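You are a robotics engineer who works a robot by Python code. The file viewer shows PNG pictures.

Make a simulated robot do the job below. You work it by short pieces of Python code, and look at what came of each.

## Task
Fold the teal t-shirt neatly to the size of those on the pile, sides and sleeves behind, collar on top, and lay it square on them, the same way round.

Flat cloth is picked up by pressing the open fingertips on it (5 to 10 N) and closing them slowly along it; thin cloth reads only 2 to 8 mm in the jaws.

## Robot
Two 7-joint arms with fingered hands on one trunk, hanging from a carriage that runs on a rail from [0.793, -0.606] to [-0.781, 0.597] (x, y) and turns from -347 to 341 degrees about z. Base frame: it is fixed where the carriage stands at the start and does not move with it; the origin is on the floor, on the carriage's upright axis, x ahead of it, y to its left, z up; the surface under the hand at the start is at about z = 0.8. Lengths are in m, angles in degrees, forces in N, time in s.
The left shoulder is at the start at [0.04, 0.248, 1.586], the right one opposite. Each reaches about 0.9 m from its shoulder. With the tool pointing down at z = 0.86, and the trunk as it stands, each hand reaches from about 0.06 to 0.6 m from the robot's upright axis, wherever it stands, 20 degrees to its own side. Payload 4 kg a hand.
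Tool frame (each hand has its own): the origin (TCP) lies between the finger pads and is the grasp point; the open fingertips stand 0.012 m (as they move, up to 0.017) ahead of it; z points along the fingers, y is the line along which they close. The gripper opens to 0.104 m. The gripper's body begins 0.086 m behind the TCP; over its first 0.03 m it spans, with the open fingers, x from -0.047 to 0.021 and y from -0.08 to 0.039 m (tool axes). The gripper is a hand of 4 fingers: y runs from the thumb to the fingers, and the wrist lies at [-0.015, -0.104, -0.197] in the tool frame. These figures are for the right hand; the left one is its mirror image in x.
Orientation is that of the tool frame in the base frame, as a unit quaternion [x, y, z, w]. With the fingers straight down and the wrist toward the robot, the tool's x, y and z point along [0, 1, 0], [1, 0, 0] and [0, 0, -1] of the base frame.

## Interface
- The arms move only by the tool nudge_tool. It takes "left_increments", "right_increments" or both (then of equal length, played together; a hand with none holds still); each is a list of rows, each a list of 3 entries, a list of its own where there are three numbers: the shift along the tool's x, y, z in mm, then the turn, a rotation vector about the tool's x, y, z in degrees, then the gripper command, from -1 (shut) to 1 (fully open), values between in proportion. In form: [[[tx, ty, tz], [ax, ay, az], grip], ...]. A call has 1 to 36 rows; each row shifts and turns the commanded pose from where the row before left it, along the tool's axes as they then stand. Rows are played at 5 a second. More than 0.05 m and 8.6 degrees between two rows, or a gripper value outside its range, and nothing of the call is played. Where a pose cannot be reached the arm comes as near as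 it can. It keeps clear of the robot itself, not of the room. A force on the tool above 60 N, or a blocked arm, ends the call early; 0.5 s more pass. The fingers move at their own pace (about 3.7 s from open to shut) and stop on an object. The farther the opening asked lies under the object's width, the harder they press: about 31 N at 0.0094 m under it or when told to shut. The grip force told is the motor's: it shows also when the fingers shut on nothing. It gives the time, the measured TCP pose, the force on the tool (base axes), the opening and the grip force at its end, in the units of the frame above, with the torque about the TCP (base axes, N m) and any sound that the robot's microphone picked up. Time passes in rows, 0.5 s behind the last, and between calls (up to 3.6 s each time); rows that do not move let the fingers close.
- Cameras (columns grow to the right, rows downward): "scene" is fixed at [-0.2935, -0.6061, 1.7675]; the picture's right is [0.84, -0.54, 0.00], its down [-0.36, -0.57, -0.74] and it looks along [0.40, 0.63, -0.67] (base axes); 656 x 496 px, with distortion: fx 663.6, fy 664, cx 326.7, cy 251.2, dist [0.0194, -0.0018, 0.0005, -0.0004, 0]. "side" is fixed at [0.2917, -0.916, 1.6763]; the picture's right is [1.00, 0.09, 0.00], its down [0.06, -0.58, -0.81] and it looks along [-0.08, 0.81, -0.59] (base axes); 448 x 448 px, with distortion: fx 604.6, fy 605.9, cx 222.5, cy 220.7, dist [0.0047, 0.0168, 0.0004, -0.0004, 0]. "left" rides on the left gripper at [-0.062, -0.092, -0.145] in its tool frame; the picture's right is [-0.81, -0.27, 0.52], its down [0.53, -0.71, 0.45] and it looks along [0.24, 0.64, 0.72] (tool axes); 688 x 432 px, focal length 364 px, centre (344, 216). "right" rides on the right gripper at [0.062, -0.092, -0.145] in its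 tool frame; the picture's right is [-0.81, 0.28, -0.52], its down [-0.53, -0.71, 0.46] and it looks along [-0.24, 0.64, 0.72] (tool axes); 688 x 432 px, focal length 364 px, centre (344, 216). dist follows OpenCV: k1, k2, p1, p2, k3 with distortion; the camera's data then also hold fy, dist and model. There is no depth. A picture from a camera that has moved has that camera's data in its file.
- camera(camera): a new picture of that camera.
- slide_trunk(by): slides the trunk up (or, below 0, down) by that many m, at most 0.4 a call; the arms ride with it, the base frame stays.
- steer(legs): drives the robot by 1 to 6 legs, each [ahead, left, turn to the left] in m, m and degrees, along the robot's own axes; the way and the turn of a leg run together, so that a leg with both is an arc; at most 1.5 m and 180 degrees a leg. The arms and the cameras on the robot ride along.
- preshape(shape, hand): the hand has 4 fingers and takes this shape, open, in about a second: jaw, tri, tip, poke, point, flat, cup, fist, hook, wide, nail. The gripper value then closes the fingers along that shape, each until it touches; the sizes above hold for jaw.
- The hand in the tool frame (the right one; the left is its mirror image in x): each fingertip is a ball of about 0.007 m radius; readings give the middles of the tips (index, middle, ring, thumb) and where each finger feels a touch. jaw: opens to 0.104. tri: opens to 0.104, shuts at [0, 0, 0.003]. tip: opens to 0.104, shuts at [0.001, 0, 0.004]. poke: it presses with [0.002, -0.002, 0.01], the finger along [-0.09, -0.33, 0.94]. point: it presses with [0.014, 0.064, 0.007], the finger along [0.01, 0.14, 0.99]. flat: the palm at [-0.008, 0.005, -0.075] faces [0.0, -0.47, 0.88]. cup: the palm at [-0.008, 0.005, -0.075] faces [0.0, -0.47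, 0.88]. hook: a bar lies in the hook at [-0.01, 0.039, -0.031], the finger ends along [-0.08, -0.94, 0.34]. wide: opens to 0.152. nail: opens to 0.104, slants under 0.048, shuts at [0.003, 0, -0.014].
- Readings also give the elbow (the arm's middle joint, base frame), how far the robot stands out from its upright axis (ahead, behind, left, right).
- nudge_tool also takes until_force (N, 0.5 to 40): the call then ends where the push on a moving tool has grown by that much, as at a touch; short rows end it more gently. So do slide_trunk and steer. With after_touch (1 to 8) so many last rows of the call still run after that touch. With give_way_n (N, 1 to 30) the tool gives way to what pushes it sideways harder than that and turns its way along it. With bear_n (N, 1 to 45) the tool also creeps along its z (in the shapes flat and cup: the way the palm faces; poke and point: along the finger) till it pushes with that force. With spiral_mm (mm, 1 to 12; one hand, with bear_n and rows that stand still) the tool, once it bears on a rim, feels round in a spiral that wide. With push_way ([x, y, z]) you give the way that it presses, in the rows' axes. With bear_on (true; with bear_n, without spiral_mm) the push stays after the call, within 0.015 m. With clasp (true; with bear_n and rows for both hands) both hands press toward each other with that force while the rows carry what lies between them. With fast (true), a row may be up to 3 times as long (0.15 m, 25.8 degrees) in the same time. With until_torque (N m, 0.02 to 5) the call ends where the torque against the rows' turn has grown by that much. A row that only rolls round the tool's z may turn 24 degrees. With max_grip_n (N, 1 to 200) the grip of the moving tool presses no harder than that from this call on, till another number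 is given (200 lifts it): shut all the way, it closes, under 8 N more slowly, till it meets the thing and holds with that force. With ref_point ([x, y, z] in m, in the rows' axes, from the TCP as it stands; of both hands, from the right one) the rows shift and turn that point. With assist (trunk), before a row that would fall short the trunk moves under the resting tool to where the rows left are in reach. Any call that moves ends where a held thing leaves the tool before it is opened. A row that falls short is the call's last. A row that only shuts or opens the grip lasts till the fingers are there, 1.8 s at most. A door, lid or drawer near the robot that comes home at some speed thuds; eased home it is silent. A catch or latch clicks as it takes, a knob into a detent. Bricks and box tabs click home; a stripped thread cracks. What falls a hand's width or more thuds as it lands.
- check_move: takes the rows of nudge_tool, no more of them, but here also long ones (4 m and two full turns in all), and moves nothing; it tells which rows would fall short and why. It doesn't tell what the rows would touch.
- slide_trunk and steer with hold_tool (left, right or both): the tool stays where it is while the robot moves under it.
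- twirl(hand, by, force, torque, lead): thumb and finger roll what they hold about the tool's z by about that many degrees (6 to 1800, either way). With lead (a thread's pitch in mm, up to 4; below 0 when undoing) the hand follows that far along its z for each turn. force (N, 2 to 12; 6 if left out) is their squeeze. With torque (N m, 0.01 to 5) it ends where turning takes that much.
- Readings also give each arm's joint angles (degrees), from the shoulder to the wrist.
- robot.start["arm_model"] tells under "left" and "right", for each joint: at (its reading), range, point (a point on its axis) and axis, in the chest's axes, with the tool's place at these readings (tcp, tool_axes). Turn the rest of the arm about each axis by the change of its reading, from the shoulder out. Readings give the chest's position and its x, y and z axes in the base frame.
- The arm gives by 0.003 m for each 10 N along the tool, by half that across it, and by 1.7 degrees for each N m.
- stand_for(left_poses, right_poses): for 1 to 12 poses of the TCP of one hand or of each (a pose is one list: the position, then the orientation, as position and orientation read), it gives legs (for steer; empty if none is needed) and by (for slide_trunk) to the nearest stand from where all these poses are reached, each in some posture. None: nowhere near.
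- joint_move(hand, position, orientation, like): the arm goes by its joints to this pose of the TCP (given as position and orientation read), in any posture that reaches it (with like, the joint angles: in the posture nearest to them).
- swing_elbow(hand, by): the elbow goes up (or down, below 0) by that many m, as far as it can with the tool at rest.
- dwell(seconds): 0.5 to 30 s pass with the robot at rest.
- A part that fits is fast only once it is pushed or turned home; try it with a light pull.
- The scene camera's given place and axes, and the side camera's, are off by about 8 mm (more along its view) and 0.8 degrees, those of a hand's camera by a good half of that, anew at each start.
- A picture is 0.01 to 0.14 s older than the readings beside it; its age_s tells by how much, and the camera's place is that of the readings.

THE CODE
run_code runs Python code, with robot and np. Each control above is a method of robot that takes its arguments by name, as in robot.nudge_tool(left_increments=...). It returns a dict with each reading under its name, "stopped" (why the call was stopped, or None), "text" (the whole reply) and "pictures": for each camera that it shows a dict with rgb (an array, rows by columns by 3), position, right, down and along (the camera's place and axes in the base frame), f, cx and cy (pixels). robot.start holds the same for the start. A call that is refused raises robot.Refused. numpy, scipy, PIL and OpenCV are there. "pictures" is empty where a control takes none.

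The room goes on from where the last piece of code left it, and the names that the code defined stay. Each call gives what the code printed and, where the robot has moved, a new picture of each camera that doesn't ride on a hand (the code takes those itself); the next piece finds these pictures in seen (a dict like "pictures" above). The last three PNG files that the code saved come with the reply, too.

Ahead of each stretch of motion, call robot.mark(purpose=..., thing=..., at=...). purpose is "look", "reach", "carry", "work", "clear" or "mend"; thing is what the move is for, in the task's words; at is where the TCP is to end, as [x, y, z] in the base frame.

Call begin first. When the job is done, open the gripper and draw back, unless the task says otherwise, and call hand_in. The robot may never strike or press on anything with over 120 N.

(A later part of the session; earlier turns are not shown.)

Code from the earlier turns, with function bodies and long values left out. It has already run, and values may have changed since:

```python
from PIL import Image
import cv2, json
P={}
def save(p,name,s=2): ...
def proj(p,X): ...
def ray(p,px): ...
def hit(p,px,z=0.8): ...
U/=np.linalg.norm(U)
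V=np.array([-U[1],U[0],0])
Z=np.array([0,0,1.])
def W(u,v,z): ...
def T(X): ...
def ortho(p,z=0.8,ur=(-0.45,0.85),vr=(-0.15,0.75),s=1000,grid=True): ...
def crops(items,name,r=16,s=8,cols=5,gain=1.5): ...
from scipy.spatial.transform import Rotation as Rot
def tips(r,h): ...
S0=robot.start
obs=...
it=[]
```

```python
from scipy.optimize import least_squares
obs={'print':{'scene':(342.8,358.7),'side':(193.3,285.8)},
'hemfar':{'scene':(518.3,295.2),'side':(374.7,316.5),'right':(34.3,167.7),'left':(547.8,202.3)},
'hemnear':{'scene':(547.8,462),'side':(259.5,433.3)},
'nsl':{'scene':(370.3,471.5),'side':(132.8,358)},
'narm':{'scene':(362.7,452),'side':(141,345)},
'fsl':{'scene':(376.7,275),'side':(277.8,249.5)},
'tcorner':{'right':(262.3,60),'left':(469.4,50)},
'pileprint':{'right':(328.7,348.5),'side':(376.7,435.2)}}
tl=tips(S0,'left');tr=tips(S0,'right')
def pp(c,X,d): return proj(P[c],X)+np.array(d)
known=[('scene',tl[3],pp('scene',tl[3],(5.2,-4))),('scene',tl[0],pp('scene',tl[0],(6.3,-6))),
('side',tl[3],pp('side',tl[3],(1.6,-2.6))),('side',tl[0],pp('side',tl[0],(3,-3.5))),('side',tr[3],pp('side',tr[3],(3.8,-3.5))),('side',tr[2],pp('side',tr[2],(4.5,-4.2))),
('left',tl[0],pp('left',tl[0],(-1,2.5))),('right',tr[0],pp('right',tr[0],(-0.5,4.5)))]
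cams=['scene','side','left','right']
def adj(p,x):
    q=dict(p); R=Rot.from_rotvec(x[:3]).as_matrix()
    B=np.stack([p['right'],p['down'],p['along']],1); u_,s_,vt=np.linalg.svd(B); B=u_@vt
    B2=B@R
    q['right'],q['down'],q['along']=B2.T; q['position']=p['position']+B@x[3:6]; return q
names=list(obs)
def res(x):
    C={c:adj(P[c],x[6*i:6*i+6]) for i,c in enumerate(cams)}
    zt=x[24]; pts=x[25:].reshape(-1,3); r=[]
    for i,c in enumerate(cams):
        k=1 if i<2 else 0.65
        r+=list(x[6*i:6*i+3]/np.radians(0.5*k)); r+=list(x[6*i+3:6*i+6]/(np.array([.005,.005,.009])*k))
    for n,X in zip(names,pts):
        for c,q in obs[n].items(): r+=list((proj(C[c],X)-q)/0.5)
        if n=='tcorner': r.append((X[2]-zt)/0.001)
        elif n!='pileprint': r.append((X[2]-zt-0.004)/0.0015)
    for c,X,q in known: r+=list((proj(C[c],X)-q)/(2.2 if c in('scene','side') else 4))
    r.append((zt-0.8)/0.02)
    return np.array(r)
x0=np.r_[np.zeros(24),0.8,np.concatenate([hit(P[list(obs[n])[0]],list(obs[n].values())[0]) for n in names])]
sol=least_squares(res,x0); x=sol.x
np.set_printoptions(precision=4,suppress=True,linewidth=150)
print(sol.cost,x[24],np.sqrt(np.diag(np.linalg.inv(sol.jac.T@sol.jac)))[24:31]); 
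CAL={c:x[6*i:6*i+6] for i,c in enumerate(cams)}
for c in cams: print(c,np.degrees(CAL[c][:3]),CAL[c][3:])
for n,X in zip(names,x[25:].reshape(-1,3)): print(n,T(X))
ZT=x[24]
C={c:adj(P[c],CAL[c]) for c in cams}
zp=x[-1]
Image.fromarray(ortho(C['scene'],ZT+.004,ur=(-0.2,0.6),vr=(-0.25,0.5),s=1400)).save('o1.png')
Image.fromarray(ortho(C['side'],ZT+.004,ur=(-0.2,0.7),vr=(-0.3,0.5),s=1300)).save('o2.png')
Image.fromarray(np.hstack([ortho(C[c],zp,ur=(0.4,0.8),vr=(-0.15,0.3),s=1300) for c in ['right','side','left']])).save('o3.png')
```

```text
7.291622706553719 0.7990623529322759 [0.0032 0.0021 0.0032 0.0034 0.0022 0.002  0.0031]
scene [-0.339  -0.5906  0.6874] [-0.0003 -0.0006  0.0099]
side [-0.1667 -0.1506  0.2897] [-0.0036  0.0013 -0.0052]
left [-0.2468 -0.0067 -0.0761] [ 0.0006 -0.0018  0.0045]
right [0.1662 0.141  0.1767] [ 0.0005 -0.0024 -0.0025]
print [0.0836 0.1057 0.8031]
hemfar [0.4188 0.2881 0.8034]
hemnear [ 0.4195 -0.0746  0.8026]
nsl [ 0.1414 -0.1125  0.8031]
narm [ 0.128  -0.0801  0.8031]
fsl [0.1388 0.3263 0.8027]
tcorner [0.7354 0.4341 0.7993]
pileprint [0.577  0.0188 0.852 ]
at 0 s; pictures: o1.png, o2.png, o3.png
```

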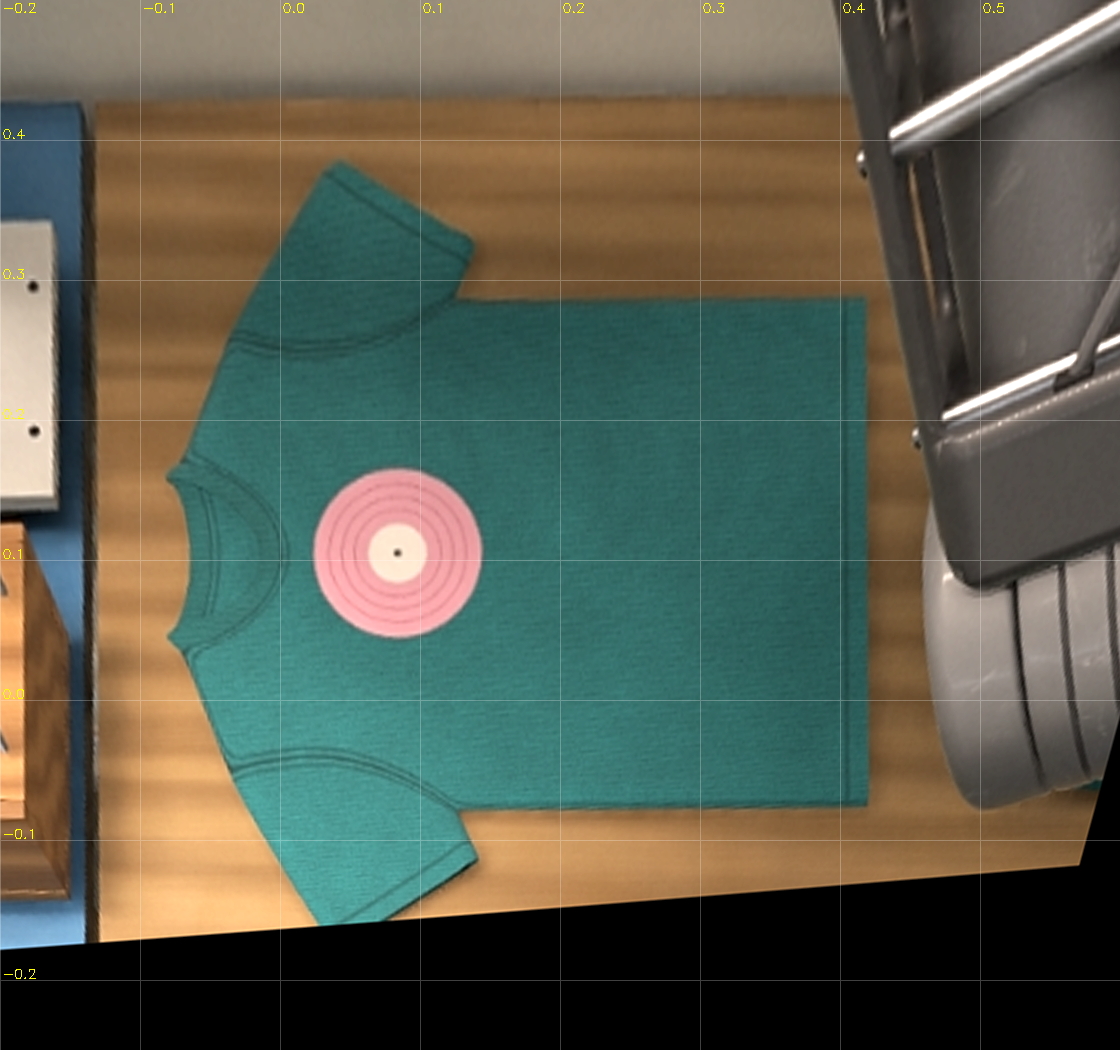

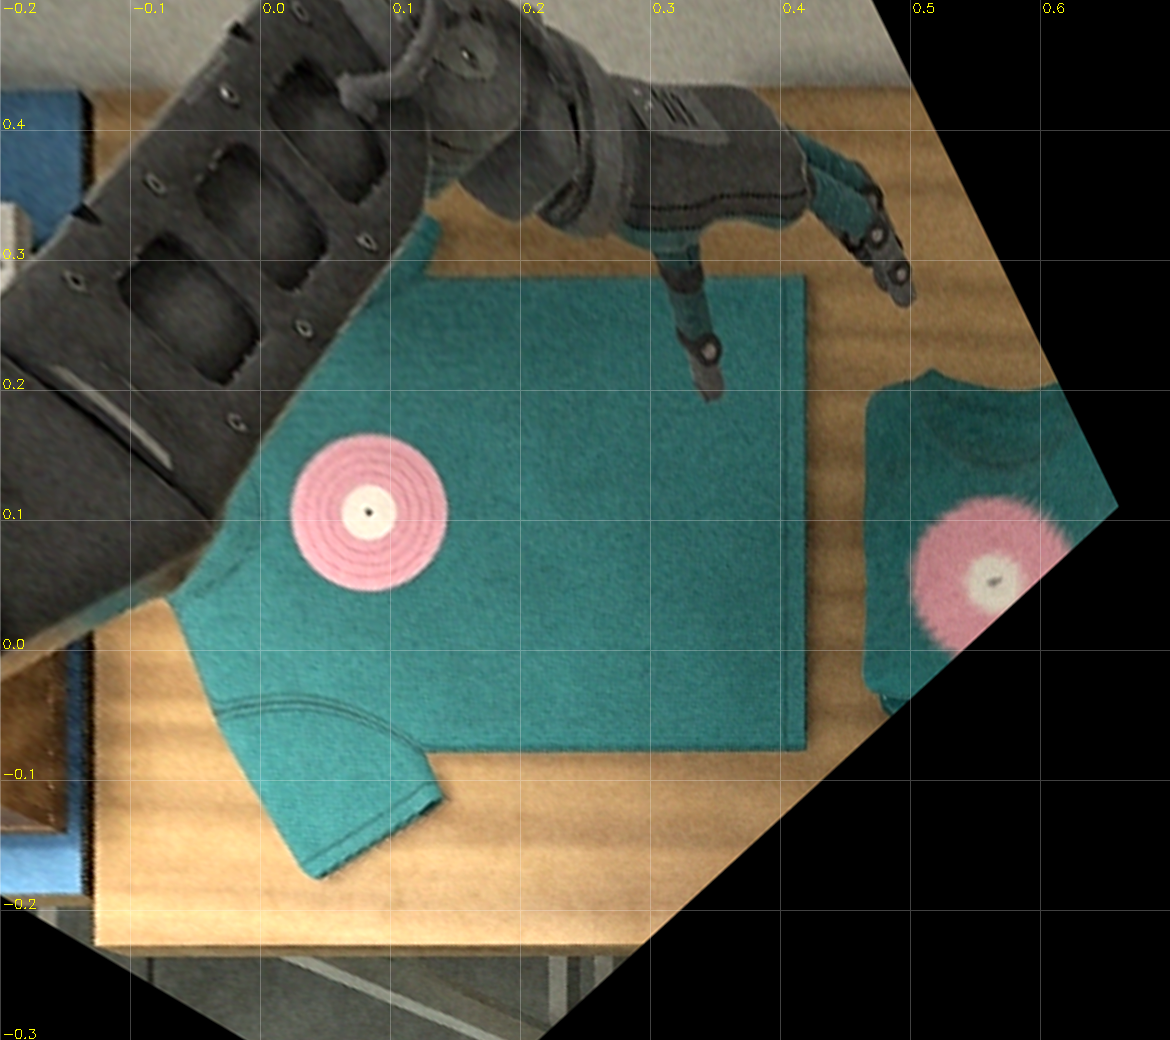

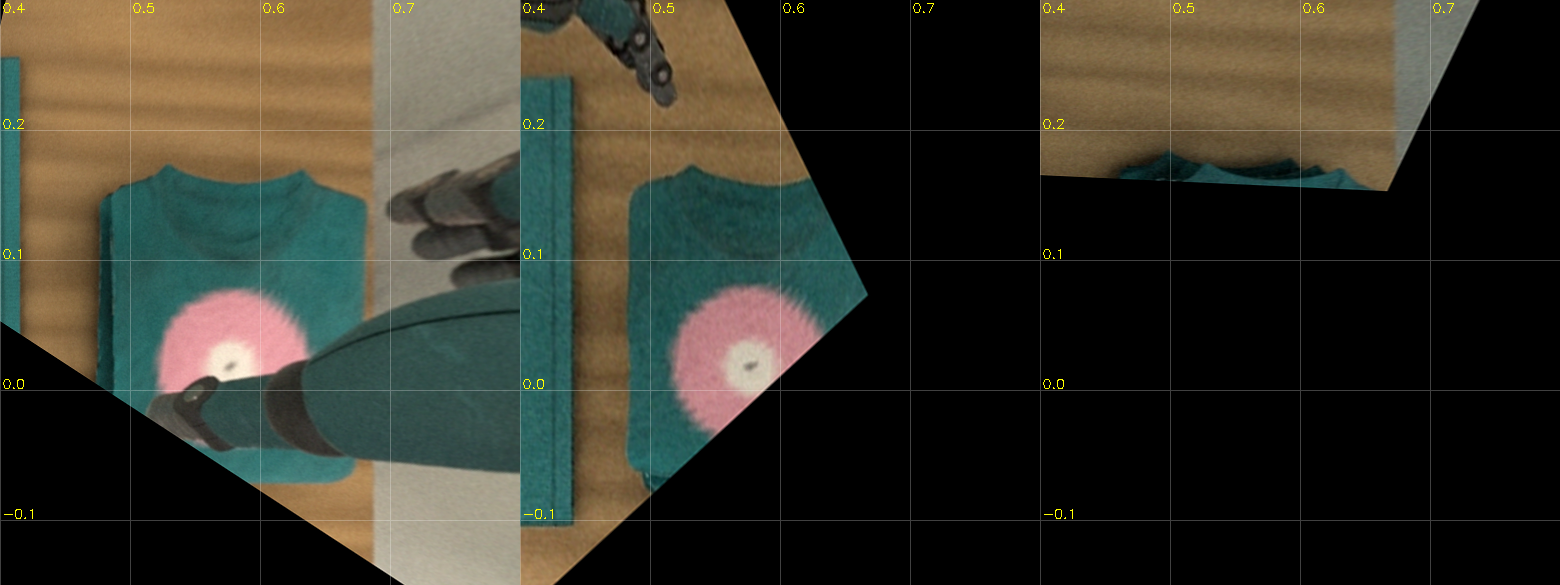

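```python
AM=S0['arm_model']
def fk(h,q):
    m=AM[h]; R=np.eye(3); t=np.zeros(3); pts=[]
    for i in range(7):
        a=np.array(m['axis'][i]);a=a/np.linalg.norm(a); p=np.array(m['point'][i])
        pts.append(R@p+t)
        Ri=Rot.from_rotvec(a*np.radians(q[i]-m['at'][i])).as_matrix()
        t=t+R@(p-Ri@p); R=R@Ri
    return R@np.array(m['tcp'])+t, R@np.array(m['tool_axes']).T, np.array(pts)
HV=np.degrees(np.arctan2(V[1],V[0]))
def ori(yaw=0,lean=0,roll=0):
    # yaw: tool y from +V, ccw; lean>0: the hand's top leans toward tool +y ; roll>0: top leans toward tool +x
    y=np.cos(np.radians(yaw))*V-np.sin(np.radians(yaw))*U; z=-Z; x=np.cross(y,z)
    return np.stack([x,y,z],1)@Rot.from_euler('x',lean,degrees=True).as_matrix()@Rot.from_euler('y',-roll,degrees=True).as_matrix()
print(ori(0,30)[:,2]@V, ori(0,0,20)[:,2]@ori()[:,0])
def pose(r,h): return np.array(r[h+'_position'],float),Rot.from_quat(r[h+'_orientation']).as_matrix()
def pq(p,R): return list(map(float,p))+list(map(float,Rot.from_matrix(R).as_quat()))
L=[pq(W(-0.03,v,z),ori(0,l)) for v,z,l in[(0.205,0.812,0),(0.03,1.0,0),(0.22,0.82,30),(0.0,0.812,0),(0.18,1.0,0),(-0.02,0.82,-30)]]
Rr=[pq(W(0.395,v,z),ori(0,l)) for v,z,l in[(0.205,0.812,0),(0.03,1.0,0),(0.22,0.82,30),(0.0,0.812,0),(0.18,1.0,0),(-0.02,0.82,-30)]]
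r=robot.stand_for(left_poses=L,right_poses=Rr); print(r['text'])
r=robot.stand_for(left_poses=[pq(W(0.51,v,z),ori(0,l)) for v,z,l in[(0.17,1.12,0),(-0.06,0.88,-20)]],right_poses=[pq(W(0.68,v,z),ori(0,l)) for v,z,l in[(0.17,1.12,0),(-0.06,0.88,-20)]]); print(r['text'])
r=robot.stand_for(left_poses=[pq(W(0.178,0.03,0.82),ori(-90))],right_poses=[pq(W(0.178,0.18,0.82),ori(90))]); print(r['text'])
r=robot.stand_for(right_poses=[pq(W(0.178,0.03,0.82),ori(90))],left_poses=[pq(W(0.178,0.18,0.82),ori(-90))]); print(r['text'])
```

```text
-0.49999999999999994 -0.34202014332566866
legs: [[0.0803, -0.0614, 0.0], [0.0, 0.0, 60.0]]
by: -0.1
legs: None
by: None
legs: []
by: -0.2
legs: []
by: -0.1
at 0 s; pictures: scene, side
```

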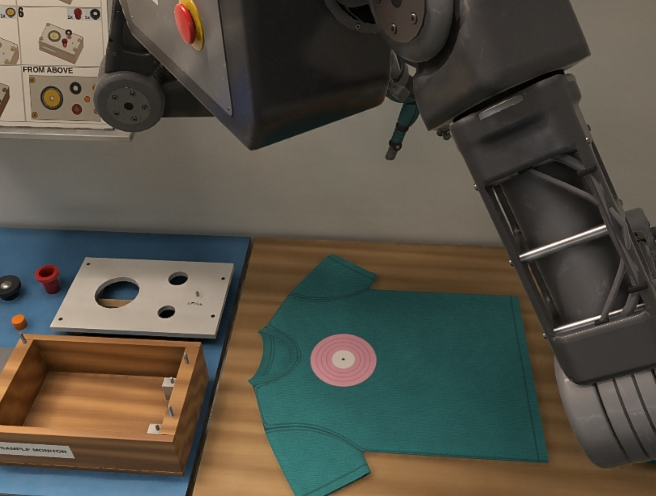

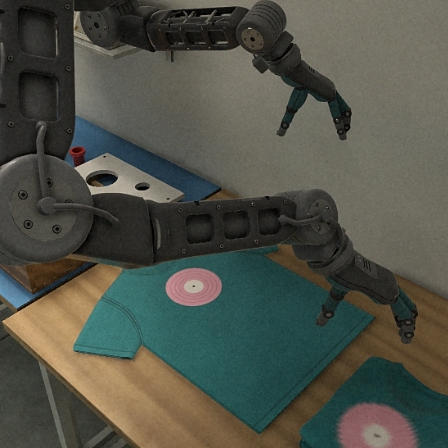

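```python
def Rz(d): return Rot.from_euler('z',d,degrees=True).as_matrix()
def rows_from(p0,R0,path):
    rows=[];p,R=np.array(p0),R0
    for (p1,R1,g) in path:
        rows.append([list(map(float,R.T@(p1-p)*1000)),list(map(float,Rot.from_matrix(R.T@R1).as_rotvec(degrees=True))),float(g)])
        p,R=np.array(p1),R1
    return rows
ST=S0
def emul(p,R,st):
    u,hd,cz=st
    c=np.array(ST['chest position']); Rc=np.array(ST['chest axes']).T
    M=Rc@Rz(-hd)
    return c+M@(p-W(u,0,cz)), M@R
def chk(Lp,Rp,st):
    kw={}
    for h,pa in(('left',Lp),('right',Rp)):
        if pa: kw[h+'_increments']=rows_from(*pose(ST,h),[emul(p,R,st)+(0,) for p,R in pa])
    return robot.check_move(**kw)
way=[(0.205,0.92,0),(0.205,0.812,0),(0.12,0.90,0),(0.02,1.01,0),(0.12,0.92,15),(0.22,0.82,30),(0.24,0.9,20),(0.03,0.9,0),(0.03,0.812,0),(0.12,0.9,0),(0.21,1.0,0),(0.12,0.9,-10),(0.02,0.82,-30),(-0.03,0.9,-20)]
for cz in (1.586,1.53,1.48):
    r=chk([(W(-0.03,v,z),ori(0,l)) for v,z,l in way],[(W(0.395,v,z),ori(0,l)) for v,z,l in way],(0.18,HV,cz)); print(cz,r['text'])
print(r.keys())
```

```text
1.586 every row is in reach
left fingertips at the last pose, as now bent (base frame): [[0.026, 0.204, 0.917], [0.027, 0.221, 0.917], [0.027, 0.238, 0.921], [-0.085, 0.21, 0.878]]
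right fingertips at the last pose, as now bent (base frame): [[0.026, -0.209, 0.917], [0.027, -0.226, 0.917], [0.026, -0.243, 0.92], [-0.085, -0.215, 0.878]]
1.53 every row is in reach
left fingertips at the last pose, as now bent (base frame): [[0.026, 0.204, 0.973], [0.027, 0.221, 0.973], [0.027, 0.238, 0.977], [-0.085, 0.21, 0.934]]
right fingertips at the last pose, as now bent (base frame): [[0.026, -0.209, 0.973], [0.027, -0.226, 0.973], [0.026, -0.243, 0.976], [-0.085, -0.215, 0.934]]
1.48 every row is in reach
left fingertips at the last pose, as now bent (base frame): [[0.026, 0.204, 1.023], [0.027, 0.221, 1.023], [0.026, 0.238, 1.027], [-0.085, 0.21, 0.984]]
right fingertips at the last pose, as now bent (base frame): [[0.026, -0.209, 1.023], [0.027, -0.226, 1.023], [0.026, -0.243, 1.026], [-0.085, -0.215, 0.984]]
dict_keys(['stopped', 'text', 'every row is in reach', 'left fingertips at the last pose, as now bent (base frame)', 'right fingertips at the last pose, as now bent (base frame)', 'pictures'])
at 0 s; pictures: scene, side
```

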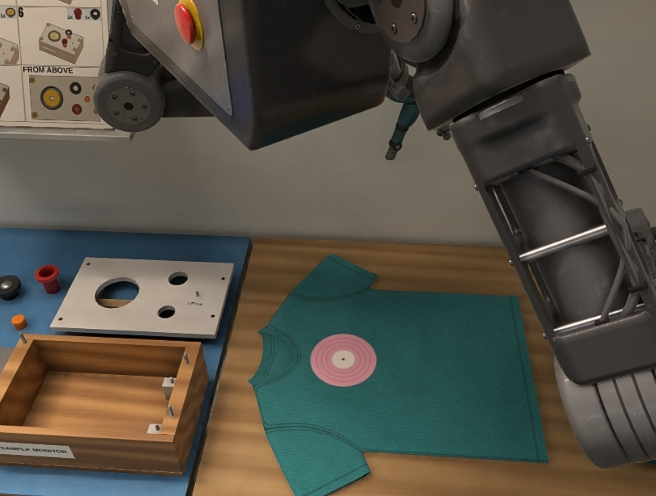

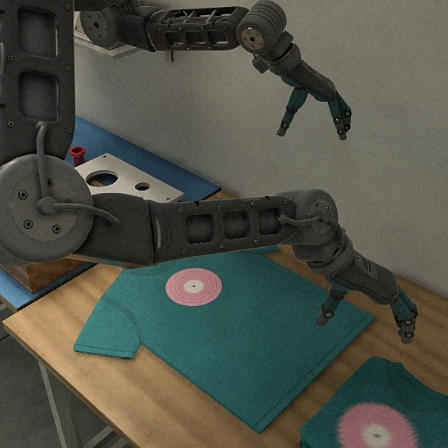

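```python
def short(r): return '\n'.join(l for l in r['text'].split('\n') if 'fingertips at the last' not in l)[:700]
way=[(0.17,1.14,0),(0.1,1.05,0),(0.03,0.96,-10),(-0.04,0.88,-25),(-0.08,0.95,-25)]
for nm,st,roll,d in [('par',(0.583,HV,1.586),0,0.075),('par',(0.583,HV,1.586),8,0.075),('par',(0.583,HV,1.586),15,0.075),('par30',(0.45,HV-30,1.586),8,0.075),('par45',(0.40,HV-45,1.586),0,0.075)]:
    r=chk([(W(0.583-d,v,z),ori(0,l,roll)) for v,z,l in way],[(W(0.583+d,v,z),ori(0,l,-roll)) for v,z,l in way],st); print(nm,st,roll,short(r),'\n')
for nm,st,roll,d in [('opp',(0.3,HV-90,1.586),0,0.075),('opp',(0.35,HV-70,1.586),0,0.075)]:
    r=chk([(W(0.583-d,0.25,1.14),ori(-140))]+[(W(0.583-d,v,z),ori(-180,-l,roll)) for v,z,l in way],[(W(0.583+d,0.1,1.14),ori(-30))]+[(W(0.583+d,v,z),ori(0,l,-roll)) for v,z,l in way],st); print(nm,st,roll,short(r),'\n')
```

```text
par (0.583, np.float64(52.60950889116384), 1.586) 0 every row is in reach 

par (0.583, np.float64(52.60950889116384), 1.586) 8 every row is in reach 

par (0.583, np.float64(52.60950889116384), 1.586) 15 every row is in reach 

par30 (0.45, np.float64(22.60950889116384), 1.586) 8 left hand would fall short: row 4, 5 (row 4: the arm would meet the robot's body; short by 0.059 m and 8.0 degrees; the last pose is in reach with the trunk moved by -0.15 m; with assist the robot looks for a place from which the rows are in reach) 

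par45 (0.4, np.float64(7.609508891163841), 1.586) 0 left hand would fall short: row 4, 5 (row 4: the arm would meet the robot's body; short by 0.105 m and 15.0 degrees; no clear posture reaches the last pose from here; with assist the robot looks for a place from which the rows are in reach) 

opp (0.3, np.float64(-37.39049110883616), 1.586) 0 every row is in reach 

opp (0.35, np.float64(-17.39049110883616), 1.586) 0 every row is in reach
at 0 s; pictures: scene, side
```

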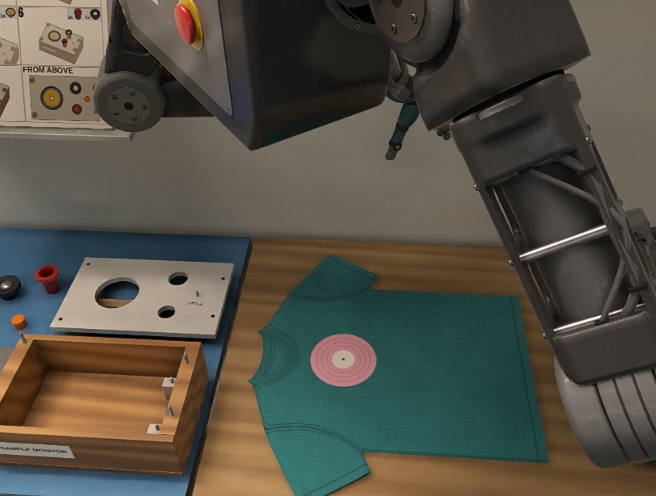

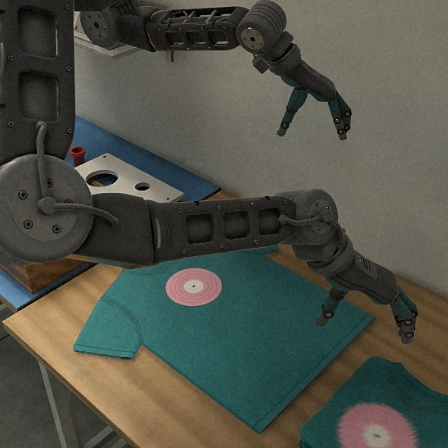

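```python
for d in (0.02,0.05,0.06,0.07):
    r=chk([(W(0.583-d,v,z),ori(0,l,0)) for v,z,l in way],[(W(0.583+d,v,z),ori(0,l,0)) for v,z,l in way],(0.583,HV,1.586)); print(d,short(r),'\n')
for st in [(0.3,HV+45,1.586),(0.35,HV+60,1.586),(0.3,HV+30,1.586),(0.4,HV+90,1.586)]:
    r=chk([(W(0.178,0.03,z),ori(90)) for z in (0.9,0.815,1.1)],[(W(0.178,0.18,z),ori(90)) for z in (0.9,0.815,1.1)],st); print(st,short(r),'\n')
```

```text
0.02 left hand would fall short: row 1 (row 1: the arm would meet the other arm; short by 0.042 m and 0.0 degrees; another posture of the arm reaches the last pose; with assist the robot looks for a place from which the rows are in reach)
right hand would fall short: row 1 (row 1: the arm would meet the other arm; short by 0.059 m and 0.0 degrees; another posture of the arm reaches the last pose; with assist the robot looks for a place from which the rows are in reach) 

0.05 every row is in reach 

0.06 every row is in reach 

0.07 every row is in reach 

(0.3, np.float64(97.60950889116384), 1.586) every row is in reach 

(0.35, np.float64(112.60950889116384), 1.586) every row is in reach 

(0.3, np.float64(82.60950889116384), 1.586) every row is in reach 

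(0.4, np.float64(142.60950889116384), 1.586) every row is in reach
at 0 s; pictures: scene, side
```

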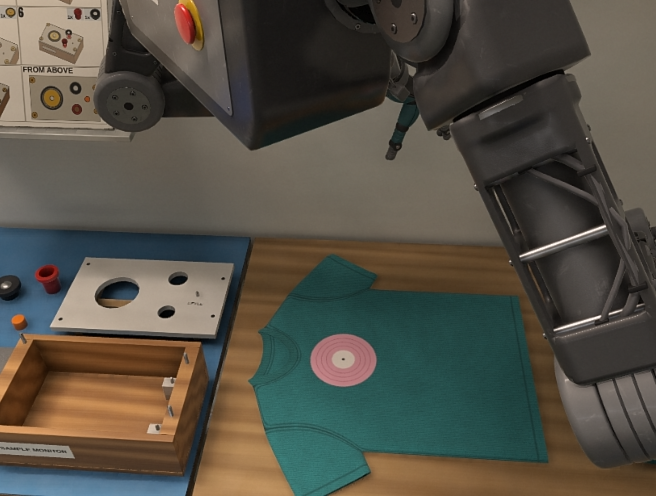

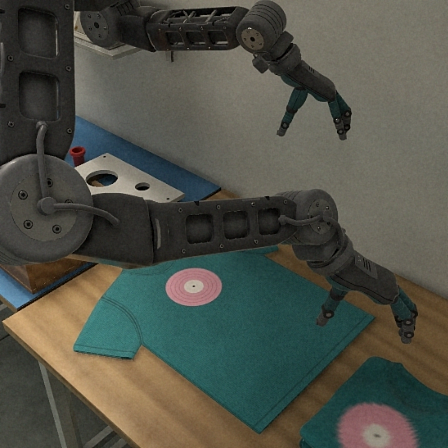

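```python
from scipy.spatial.transform import Slerp
from scipy.interpolate import PchipInterpolator
def G(w): return float(np.clip(2*w/0.104-1,-1,1))
def show(r):
    print('t',r.get('t'),'stopped',r['stopped'],'robot',r.get('robot x, y, heading'),'chest',r.get('chest position'))
    for h in('left','right'):
        p,R=pose(r,h)
        print(h,'uvz',T(p),'tz',T(R[:,2]).round(2),'ty',T(R[:,1]).round(2),'F',T(r[h+'_ft_force']).round(1),'open',r[h+'_opening'],'grip',r[h+'_grip_force'],'elbow',T(r[h+'_elbow']).round(2),r[h+'_joint angles'])
    ex={k:v for k,v in r.items() if k not in S0}
    if ex: print(ex)
def seg(p0,R0,p1,R1,n,g,ease=True):
    sl=Slerp([0,1],Rot.from_matrix([R0,R1])); out=[]
    for i in range(1,n+1):
        s=i/n
        if ease: s=0.5*s+0.5*(s*s*(3-2*s))
        out.append((p0+(p1-p0)*s,sl(s).as_matrix(),g))
    return out
def spline(keys,g):
    # keys: (row index, position, rotation); first at row 0
    ts=[k[0] for k in keys]; f=PchipInterpolator(ts,np.array([k[1] for k in keys])); sl=Slerp(ts,Rot.from_matrix([k[2] for k in keys]))
    return [(f(i),sl(i).as_matrix(),g(i) if callable(g) else g) for i in range(1,ts[-1]+1)]
def play(Lp=None,Rp=None,base=None,**kw):
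    global ST
    for h,pa in(('left',Lp),('right',Rp)):
        if pa: kw[h+'_increments']=rows_from(*(base[h] if base else pose(ST,h)),pa)
    ST=robot.nudge_tool(**kw); show(ST); return ST
def snap(c):
    p=robot.camera(camera=c)['pictures'][c]; return adj(p,CAL[c])
robot.mark(purpose='reach',thing='teal t-shirt, far side at shoulder and hem',at=list(W(0.395,0.207,0.81)))
R0=np.array([[0,1,0],[1,0,0],[0,0,-1.]])
play(seg(*pose(ST,'left'),np.array([0.207,0.212,0.95]),R0,9,G(0.056)),seg(*pose(ST,'right'),np.array([0.207,-0.212,0.95]),R0,9,G(0.056)))
d=Rz(-0.3)@(U*0.183)
ST=robot.steer(legs=[[float(d[0]),float(d[1]),float(HV-0.0)]]); show(ST)
for c in('left','right'): P[c+'1']=snap(c)
Image.fromarray(np.hstack([P['left1']['rgb'],P['right1']['rgb']])).save('h.png')
```

```text
t 2.3 stopped None robot [-0.0024, -0.0008, 0.3] chest [0.0001, -0.0003, 1.5859]
left uvz [0.0362 0.2949 0.9501] tz [ 0.  0. -1.] ty [0.79 0.61 0.  ] F [-0.3  0.3 -0.3] open 0.0558 grip 0.0 elbow [-0.33  0.16  1.35] [-46.5, 16.2, -14.3, 108.9, -27.8, -28.1, 42.6]
right uvz [ 0.2932 -0.0425  0.95  ] tz [-0. -0. -1.] ty [ 0.79  0.61 -0.  ] F [-0.1  0.1 -0.1] open 0.0555 grip 0.1 elbow [ 0.2  -0.4   1.36] [-33.2, 40.3, -38.3, 109.0, -37.7, -42.0, 78.7]
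{"left joints allow a turn about the tool's z of": [70.0, -20.0], "right joints allow a turn about the tool's z of": [100.0, -100.0]}
t 5.2 stopped None robot [0.1234, -0.0958, 52.2] chest [0.1256, -0.0952, 1.586]
left uvz [-0.0536  0.2089  0.9504] tz [-0.  0. -1.] ty [0. 1. 0.] F [-0.1  0.1 -0.1] open 0.0558 grip 0.0 elbow [-0.18 -0.17  1.35] [-46.6, 16.2, -14.3, 109.0, -27.8, -28.1, 42.6]
right uvz [0.3703 0.2065 0.9501] tz [ 0. -0. -1.] ty [ 0.  1. -0.] F [ 0.1 -0.  -0.1] open 0.0555 grip 0.0 elbow [ 0.6  -0.08  1.36] [-33.1, 40.3, -38.3, 109.0, -37.5, -42.1, 78.6]
{'cut short': 'leg 1'}
at 5 s; pictures: scene, side, h.png
```

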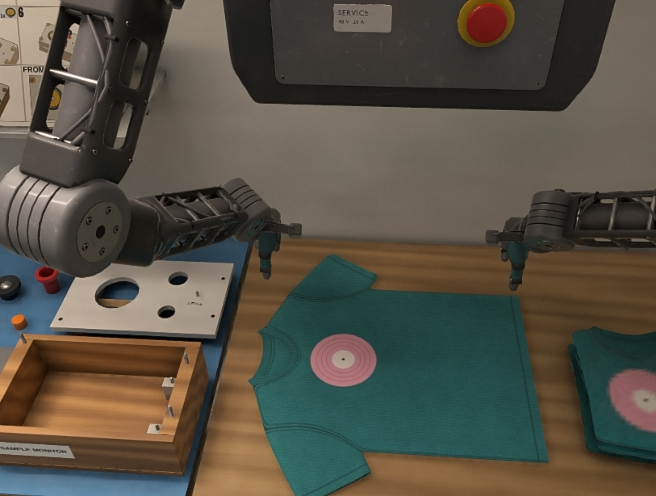

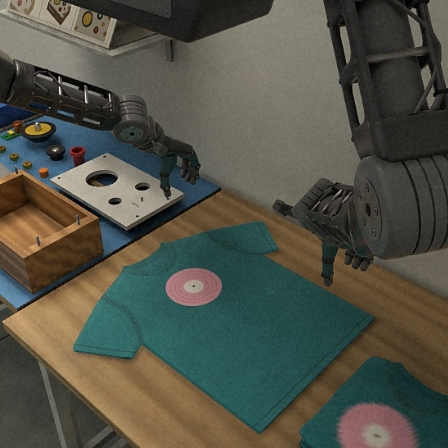

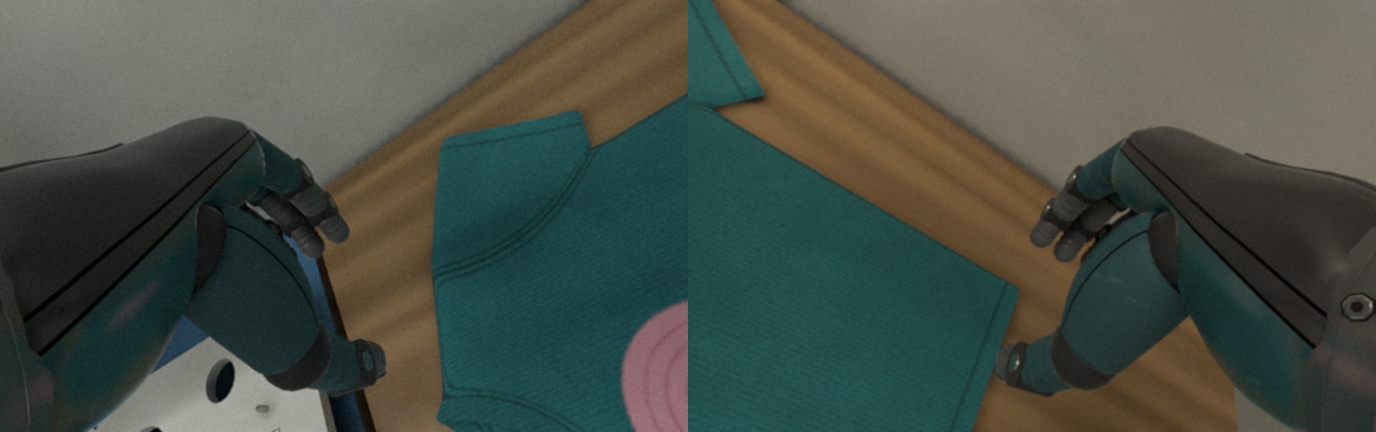

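```python
a=ortho(P['left1'],0.803,ur=(-0.15,0.2),vr=(0.0,0.45),s=1600); b=ortho(P['right1'],0.803,ur=(0.1,0.55),vr=(0.0,0.45),s=1600)
Image.fromarray(np.hstack([a,b])).save('o1.png')
sc=adj(seen['scene'],CAL['scene'])
Image.fromarray(cv2.resize(np.clip(sc['rgb'][300:496,540:656]*1.6,0,255).astype(np.uint8),None,fx=5,fy=5,interpolation=cv2.INTER_CUBIC)).save('o2.png')
sd=adj(seen['side'],CAL['side'])
it=[]
for nm,c in(('scene',sc),('side',sd)):
    for h in('left','right'):
        it.append((c,proj(c,tips(ST,h)[3]),nm+h))
crops(it,'c1.png',cols=4)
print(ST['left_fingertips'],ST['right_fingertips'])
```

```text
[[-0.0061, 0.0349, 0.0039], [0.0106, 0.0351, 0.0034], [0.0264, 0.0363, -0.0002], [0.0001, -0.036, 0.0034]] [[0.0065, 0.035, 0.0034], [-0.0112, 0.035, 0.0041], [-0.0267, 0.0355, 0.0005], [-0.0002, -0.0359, 0.0031]]
at 5 s; pictures: o1.png, o2.png, c1.png
```

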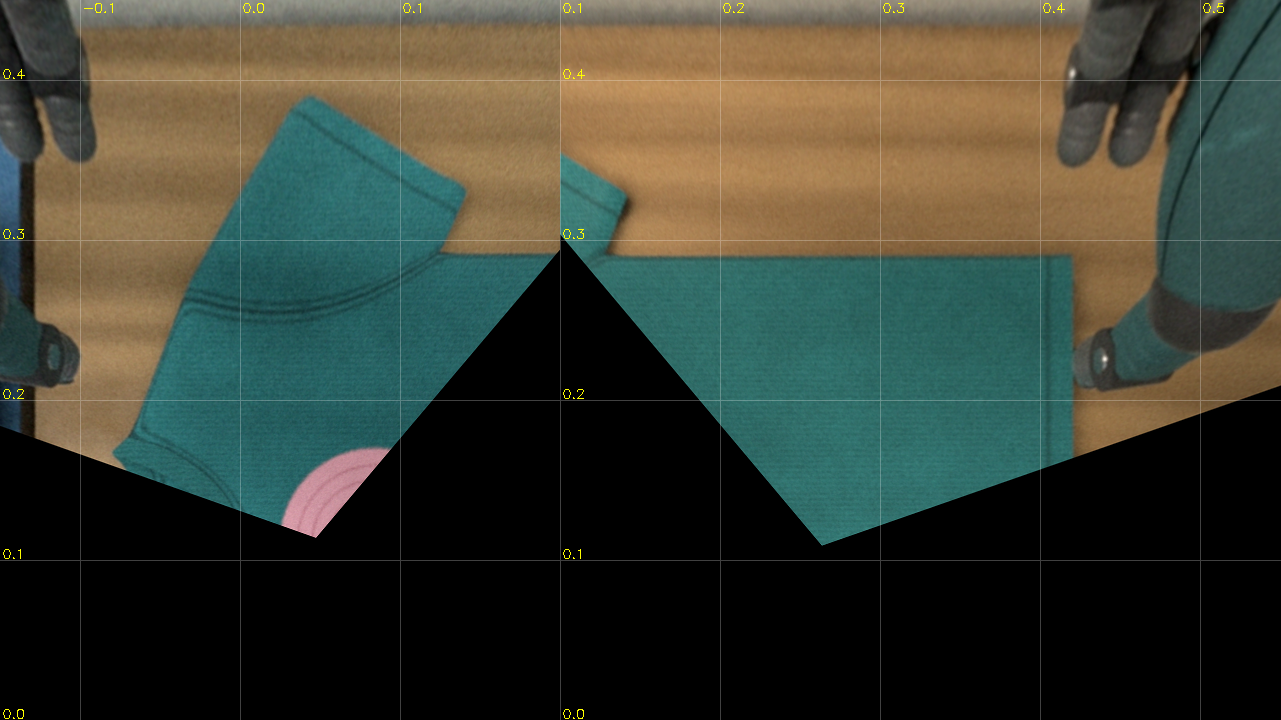

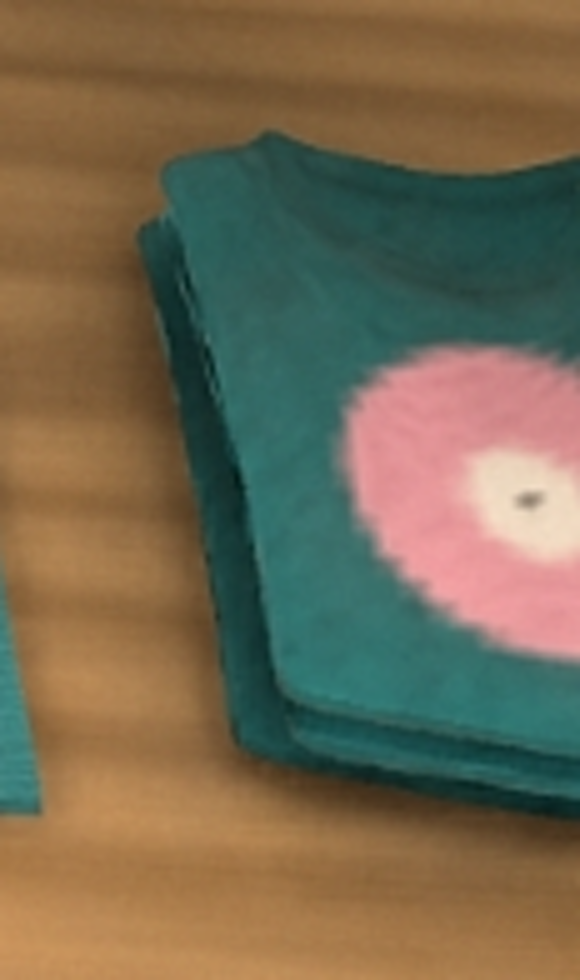

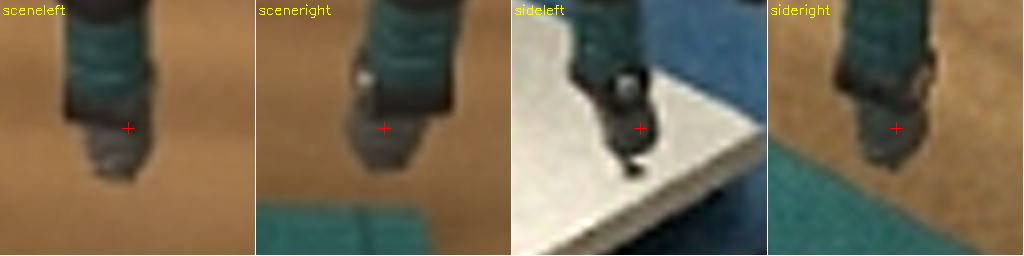

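```python
g=G(0.056)
play(seg(*pose(ST,'left'),W(-0.024,0.208,0.824),ori(),7,g),seg(*pose(ST,'right'),W(0.398,0.208,0.824),ori(),7,g))
still=lambda g,n:[[[0,0,0],[0,0,0],float(g)] for _ in range(n)]
ST=robot.nudge_tool(left_increments=still(g,5),right_increments=still(g,5),bear_n=7); show(ST); print(ST['text'])
def hands(name='h.png',s=1):
    global HL,HR
    HL,HR=snap('left'),snap('right')
    im=np.clip(np.hstack([HL['rgb'],HR['rgb']])*1.5,0,255).astype(np.uint8)
    Image.fromarray(cv2.resize(im,None,fx=s,fy=s,interpolation=cv2.INTER_CUBIC)).save(name)
hands()
```

```text
t 7.1 stopped None robot [0.1235, -0.0959, 52.2] chest [0.1256, -0.0953, 1.5865]
left uvz [-0.0245  0.2073  0.8237] tz [-0.  0. -1.] ty [0. 1. 0.] F [-0.2 -0.3  0. ] open 0.0558 grip 0.0 elbow [-0.08 -0.11  1.3 ] [-33.4, -1.3, -6.5, 75.9, -50.6, -8.9, 51.3]
right uvz [0.3974 0.2083 0.8237] tz [ 0. -0. -1.] ty [ 0.  1. -0.] F [-0.2 -0.1  0.2] open 0.0555 grip 0.0 elbow [ 0.54 -0.06  1.31] [-25.0, 26.7, -35.5, 76.6, -57.4, -23.7, 94.4]
{"left joints allow a turn about the tool's z of": [320.0, 0.0], "right joints allow a turn about the tool's z of": [110.0, -310.0]}
t 8.4 stopped None robot [0.1235, -0.0959, 52.2] chest [0.1255, -0.0952, 1.5866]
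left uvz [-0.0237  0.208   0.813 ] tz [-0.  0. -1.] ty [0. 1. 0.] F [-0.9 -0.5  4.6] open 0.0558 grip 0.1 elbow [-0.07 -0.1   1.29] [-31.8, -4.0, -3.2, 72.4, -53.6, -5.9, 50.9]
right uvz [0.3976 0.2076 0.8134] tz [ 0. -0. -1.] ty [ 0.  1. -0.] F [0.2 0.1 0.5] open 0.0555 grip 0.0 elbow [ 0.53 -0.06  1.3 ] [-24.2, 24.9, -34.8, 73.4, -61.1, -22.2, 96.9]
{'left_mean force': [-0.26, 0.07, 0.39], 'right_mean force': [-0.04, -0.02, 0.01], "left joints allow a turn about the tool's z of": [320.0, 0.0], "right joints allow a turn about the tool's z of": [100.0, -310.0]}
t: 8.4
left_position: [0.1075, 0.1796, 0.813]
left_orientation: [0.321, 0.947, 0.001, -0.001]
left_ft_force: [-1.0, 0.1, 4.6]
left_mean force: [-0.26, 0.07, 0.39]
left_wrist_torque: [-0.08, 0.0, -0.03]
left_opening: 0.0558
left_grip_force: 0.1
left_shape: jaw
left_fingertips: [[-0.0061, 0.0349, 0.0039], [0.0106, 0.0351, 0.0034], [0.0264, 0.0363, -0.0002], [-0.0003, -0.0364, 0.0028]]
left_joint angles: [-31.8, -4.0, -3.2, 72.4, -53.6, -5.9, 50.9]
left_elbow: [-0.116, -0.0413, 1.2949]
right_position: [0.4419, -0.0765, 0.8134]
right_orientation: [0.322, 0.947, -0.002, 0.0]
right_ft_force: [0.2, 0.0, 0.5]
right_mean force: [-0.04, -0.02, 0.01]
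right_wrist_torque: [0.0, 0.0, -0.01]
right_opening: 0.0555
right_grip_force: 0.0
right_shape: jaw
right_fingertips: [[0.0065, 0.035, 0.0034], [-0.0112, 0.035, 0.0041], [-0.0267, 0.0355, 0.0005], [-0.0002, -0.0359, 0.0031]]
right_joint angles: [-24.2, 24.9, -34.8, 73.4, -61.1, -22.2, 96.9]
right_elbow: [0.3811, -0.369, 1.301]
left joints allow a turn about the tool's z of: [320.0, 0.0]
right joints allow a turn about the tool's z of: [100.0, -310.0]
trunk travel left (down, up): [-0.708, 0.055]
robot x, y, heading: [0.1235, -0.0959, 52.2]
stands out: [0.28, 0.17, 0.31, 0.45]
chest position: [0.1255, -0.0952, 1.5866]
chest axes: [[0.6115, 0.7913, 0.0001], [-0.7913, 0.6115, 0.0001], [0.0, -0.0001, 1.0]]
at 8 s; pictures: scene, side, h.png
```

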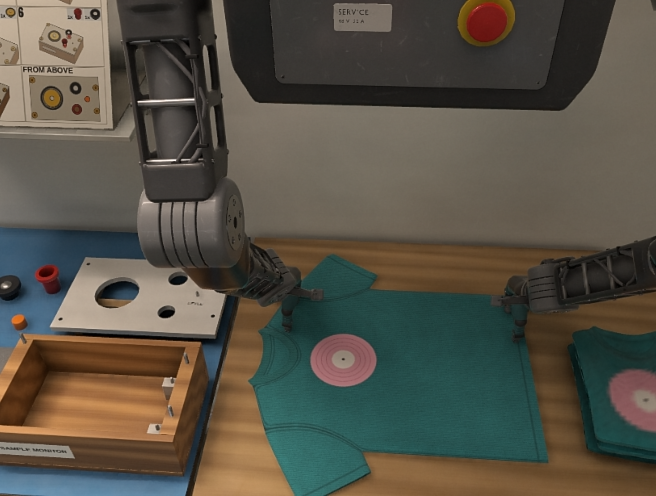

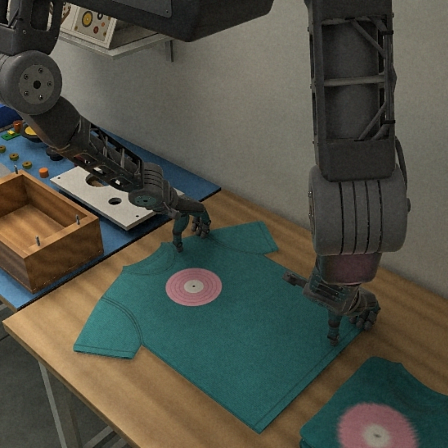

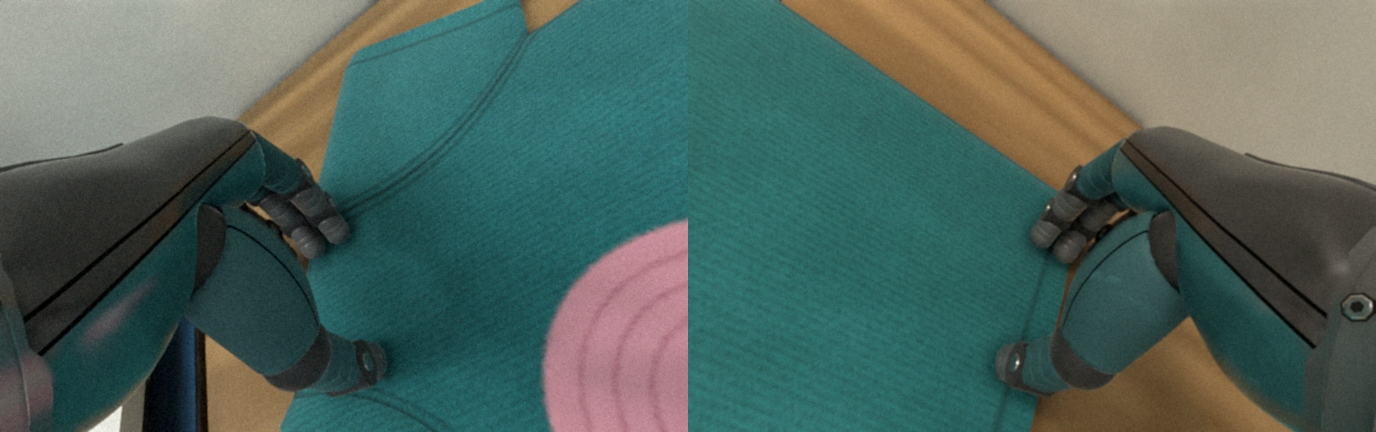

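```python
rows=still(g,4)+[[[0,0,0],[0,0,0],G(w)] for w in np.arange(0.050,0.013,-0.006)]+still(-1,3)
ST=robot.nudge_tool(left_increments=rows,right_increments=rows,bear_n=7); show(ST); print(ST['left_fingertips'],ST['right_fingertips'])
hands()
```

```text
t 13.9 stopped None robot [0.1235, -0.0959, 52.2] chest [0.1255, -0.0951, 1.5865]
left uvz [-0.0228  0.2092  0.8122] tz [ 0.    0.01 -1.  ] ty [0.   1.   0.01] F [ 0.7 -0.4  9.8] open 0.0077 grip 31.0 elbow [-0.07 -0.1   1.3 ] [-31.5, -4.2, -2.9, 71.9, -53.6, -5.3, 50.8]
right uvz [0.3957 0.2084 0.8109] tz [-0.  0. -1.] ty [0. 1. 0.] F [-2.5 -0.2  8.2] open 0.0074 grip 30.9 elbow [ 0.52 -0.06  1.3 ] [-24.1, 24.1, -34.2, 72.4, -63.4, -21.5, 98.5]
{'left_mean force': [-0.09, 0.07, 6.72], 'right_mean force': [0.04, -0.05, 6.48], "left joints allow a turn about the tool's z of": [320.0, 0.0], "right joints allow a turn about the tool's z of": [100.0, -310.0]}
[[-0.0069, 0.0114, 0.0034], [0.0107, 0.0106, 0.0025], [0.0268, 0.008, 0.0016], [-0.0009, -0.0039, 0.0004]] [[0.004, 0.011, 0.0028], [-0.0117, 0.009, 0.0013], [-0.027, 0.0077, 0.0019], [-0.002, -0.0011, -0.0013]]
at 14 s; pictures: scene, side, h.png
```

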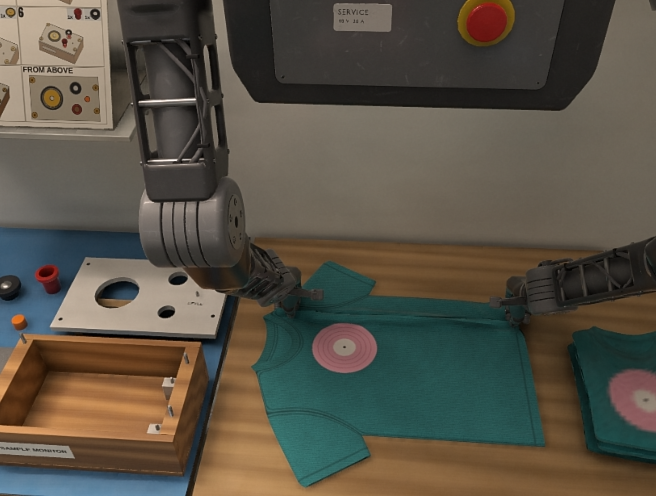

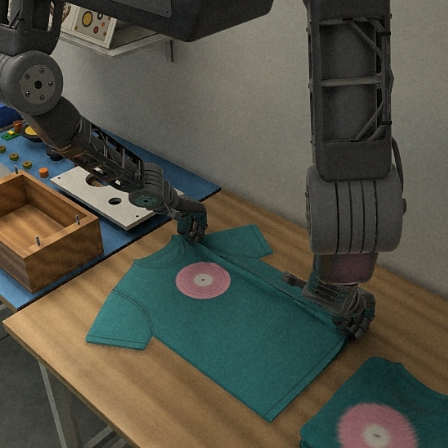

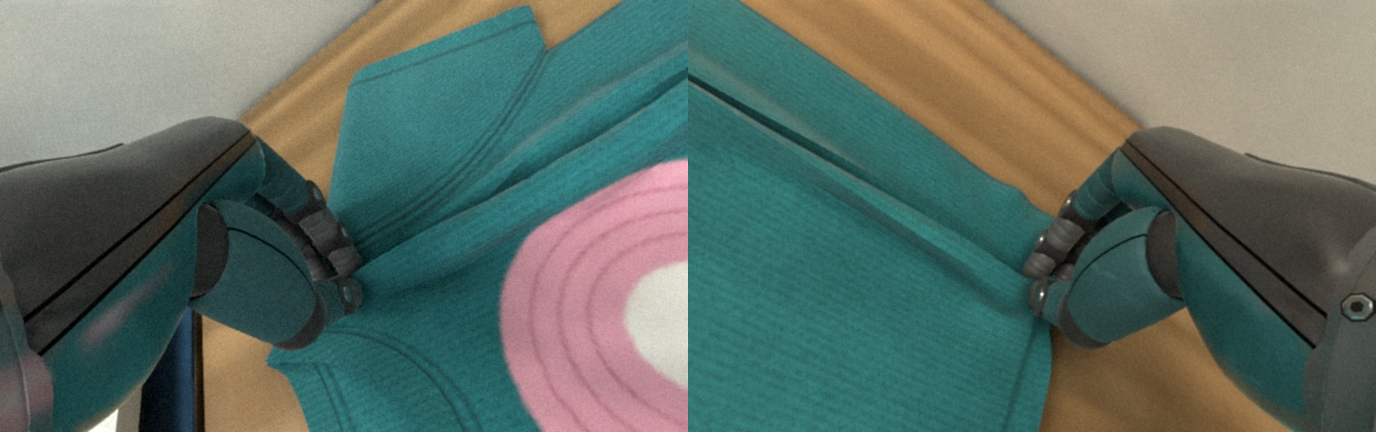

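```python
sc=adj(seen['scene'],CAL['scene']); O_before=ortho(sc,0.803,ur=(-0.2,0.6),vr=(-0.25,0.45),s=1200)
Image.fromarray(O_before).save('o1.png')
robot.mark(purpose='work',thing='teal t-shirt: fold the far side and sleeve behind',at=list(W(0.399,0.2,0.82)))
def both(keys,g,uL,uR,**kw):
    # keys: (row, v, z, lean[, dvL, dzL])
    Lk=[(0,*pose(ST,'left'))]+[(k[0],W(uL,k[1]+(k[4] if len(k)>4 else 0),k[2]+(k[5] if len(k)>5 else 0)),ori(0,k[3])) for k in keys]
    Rk=[(0,*pose(ST,'right'))]+[(k[0],W(uR,k[1],k[2]),ori(0,k[3])) for k in keys]
    return play(spline(Lk,g),spline(Rk,g),**kw)
both([(3,0.203,0.835,0),(9,0.135,0.92,0),(15,0.065,1.0,0)],-1,-0.026,0.399)
hands()
```

```text
t 17.5 stopped None robot [0.1235, -0.0959, 52.2] chest [0.1254, -0.0952, 1.5857]
left uvz [-0.0263  0.0644  0.9981] tz [-0. -0. -1.] ty [-0.  1. -0.] F [ 0.7  0.  -0.5] open 0.0025 grip 30.9 elbow [-0.22 -0.22  1.44] [-66.4, 25.5, -24.0, 117.9, -66.3, -32.4, 82.0]
right uvz [0.4003 0.0645 0.9983] tz [ 0.  0. -1.] ty [0. 1. 0.] F [-0.8  0.  -0.4] open 0.0028 grip 31.0 elbow [ 0.65 -0.13  1.45] [-57.0, 51.0, -36.6, 118.7, -62.5, -45.9, 102.1]
{"left joints allow a turn about the tool's z of": [310.0, -70.0], "right joints allow a turn about the tool's z of": [130.0, -70.0]}
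at 19 s; pictures: scene, side, o1.png, h.png
```

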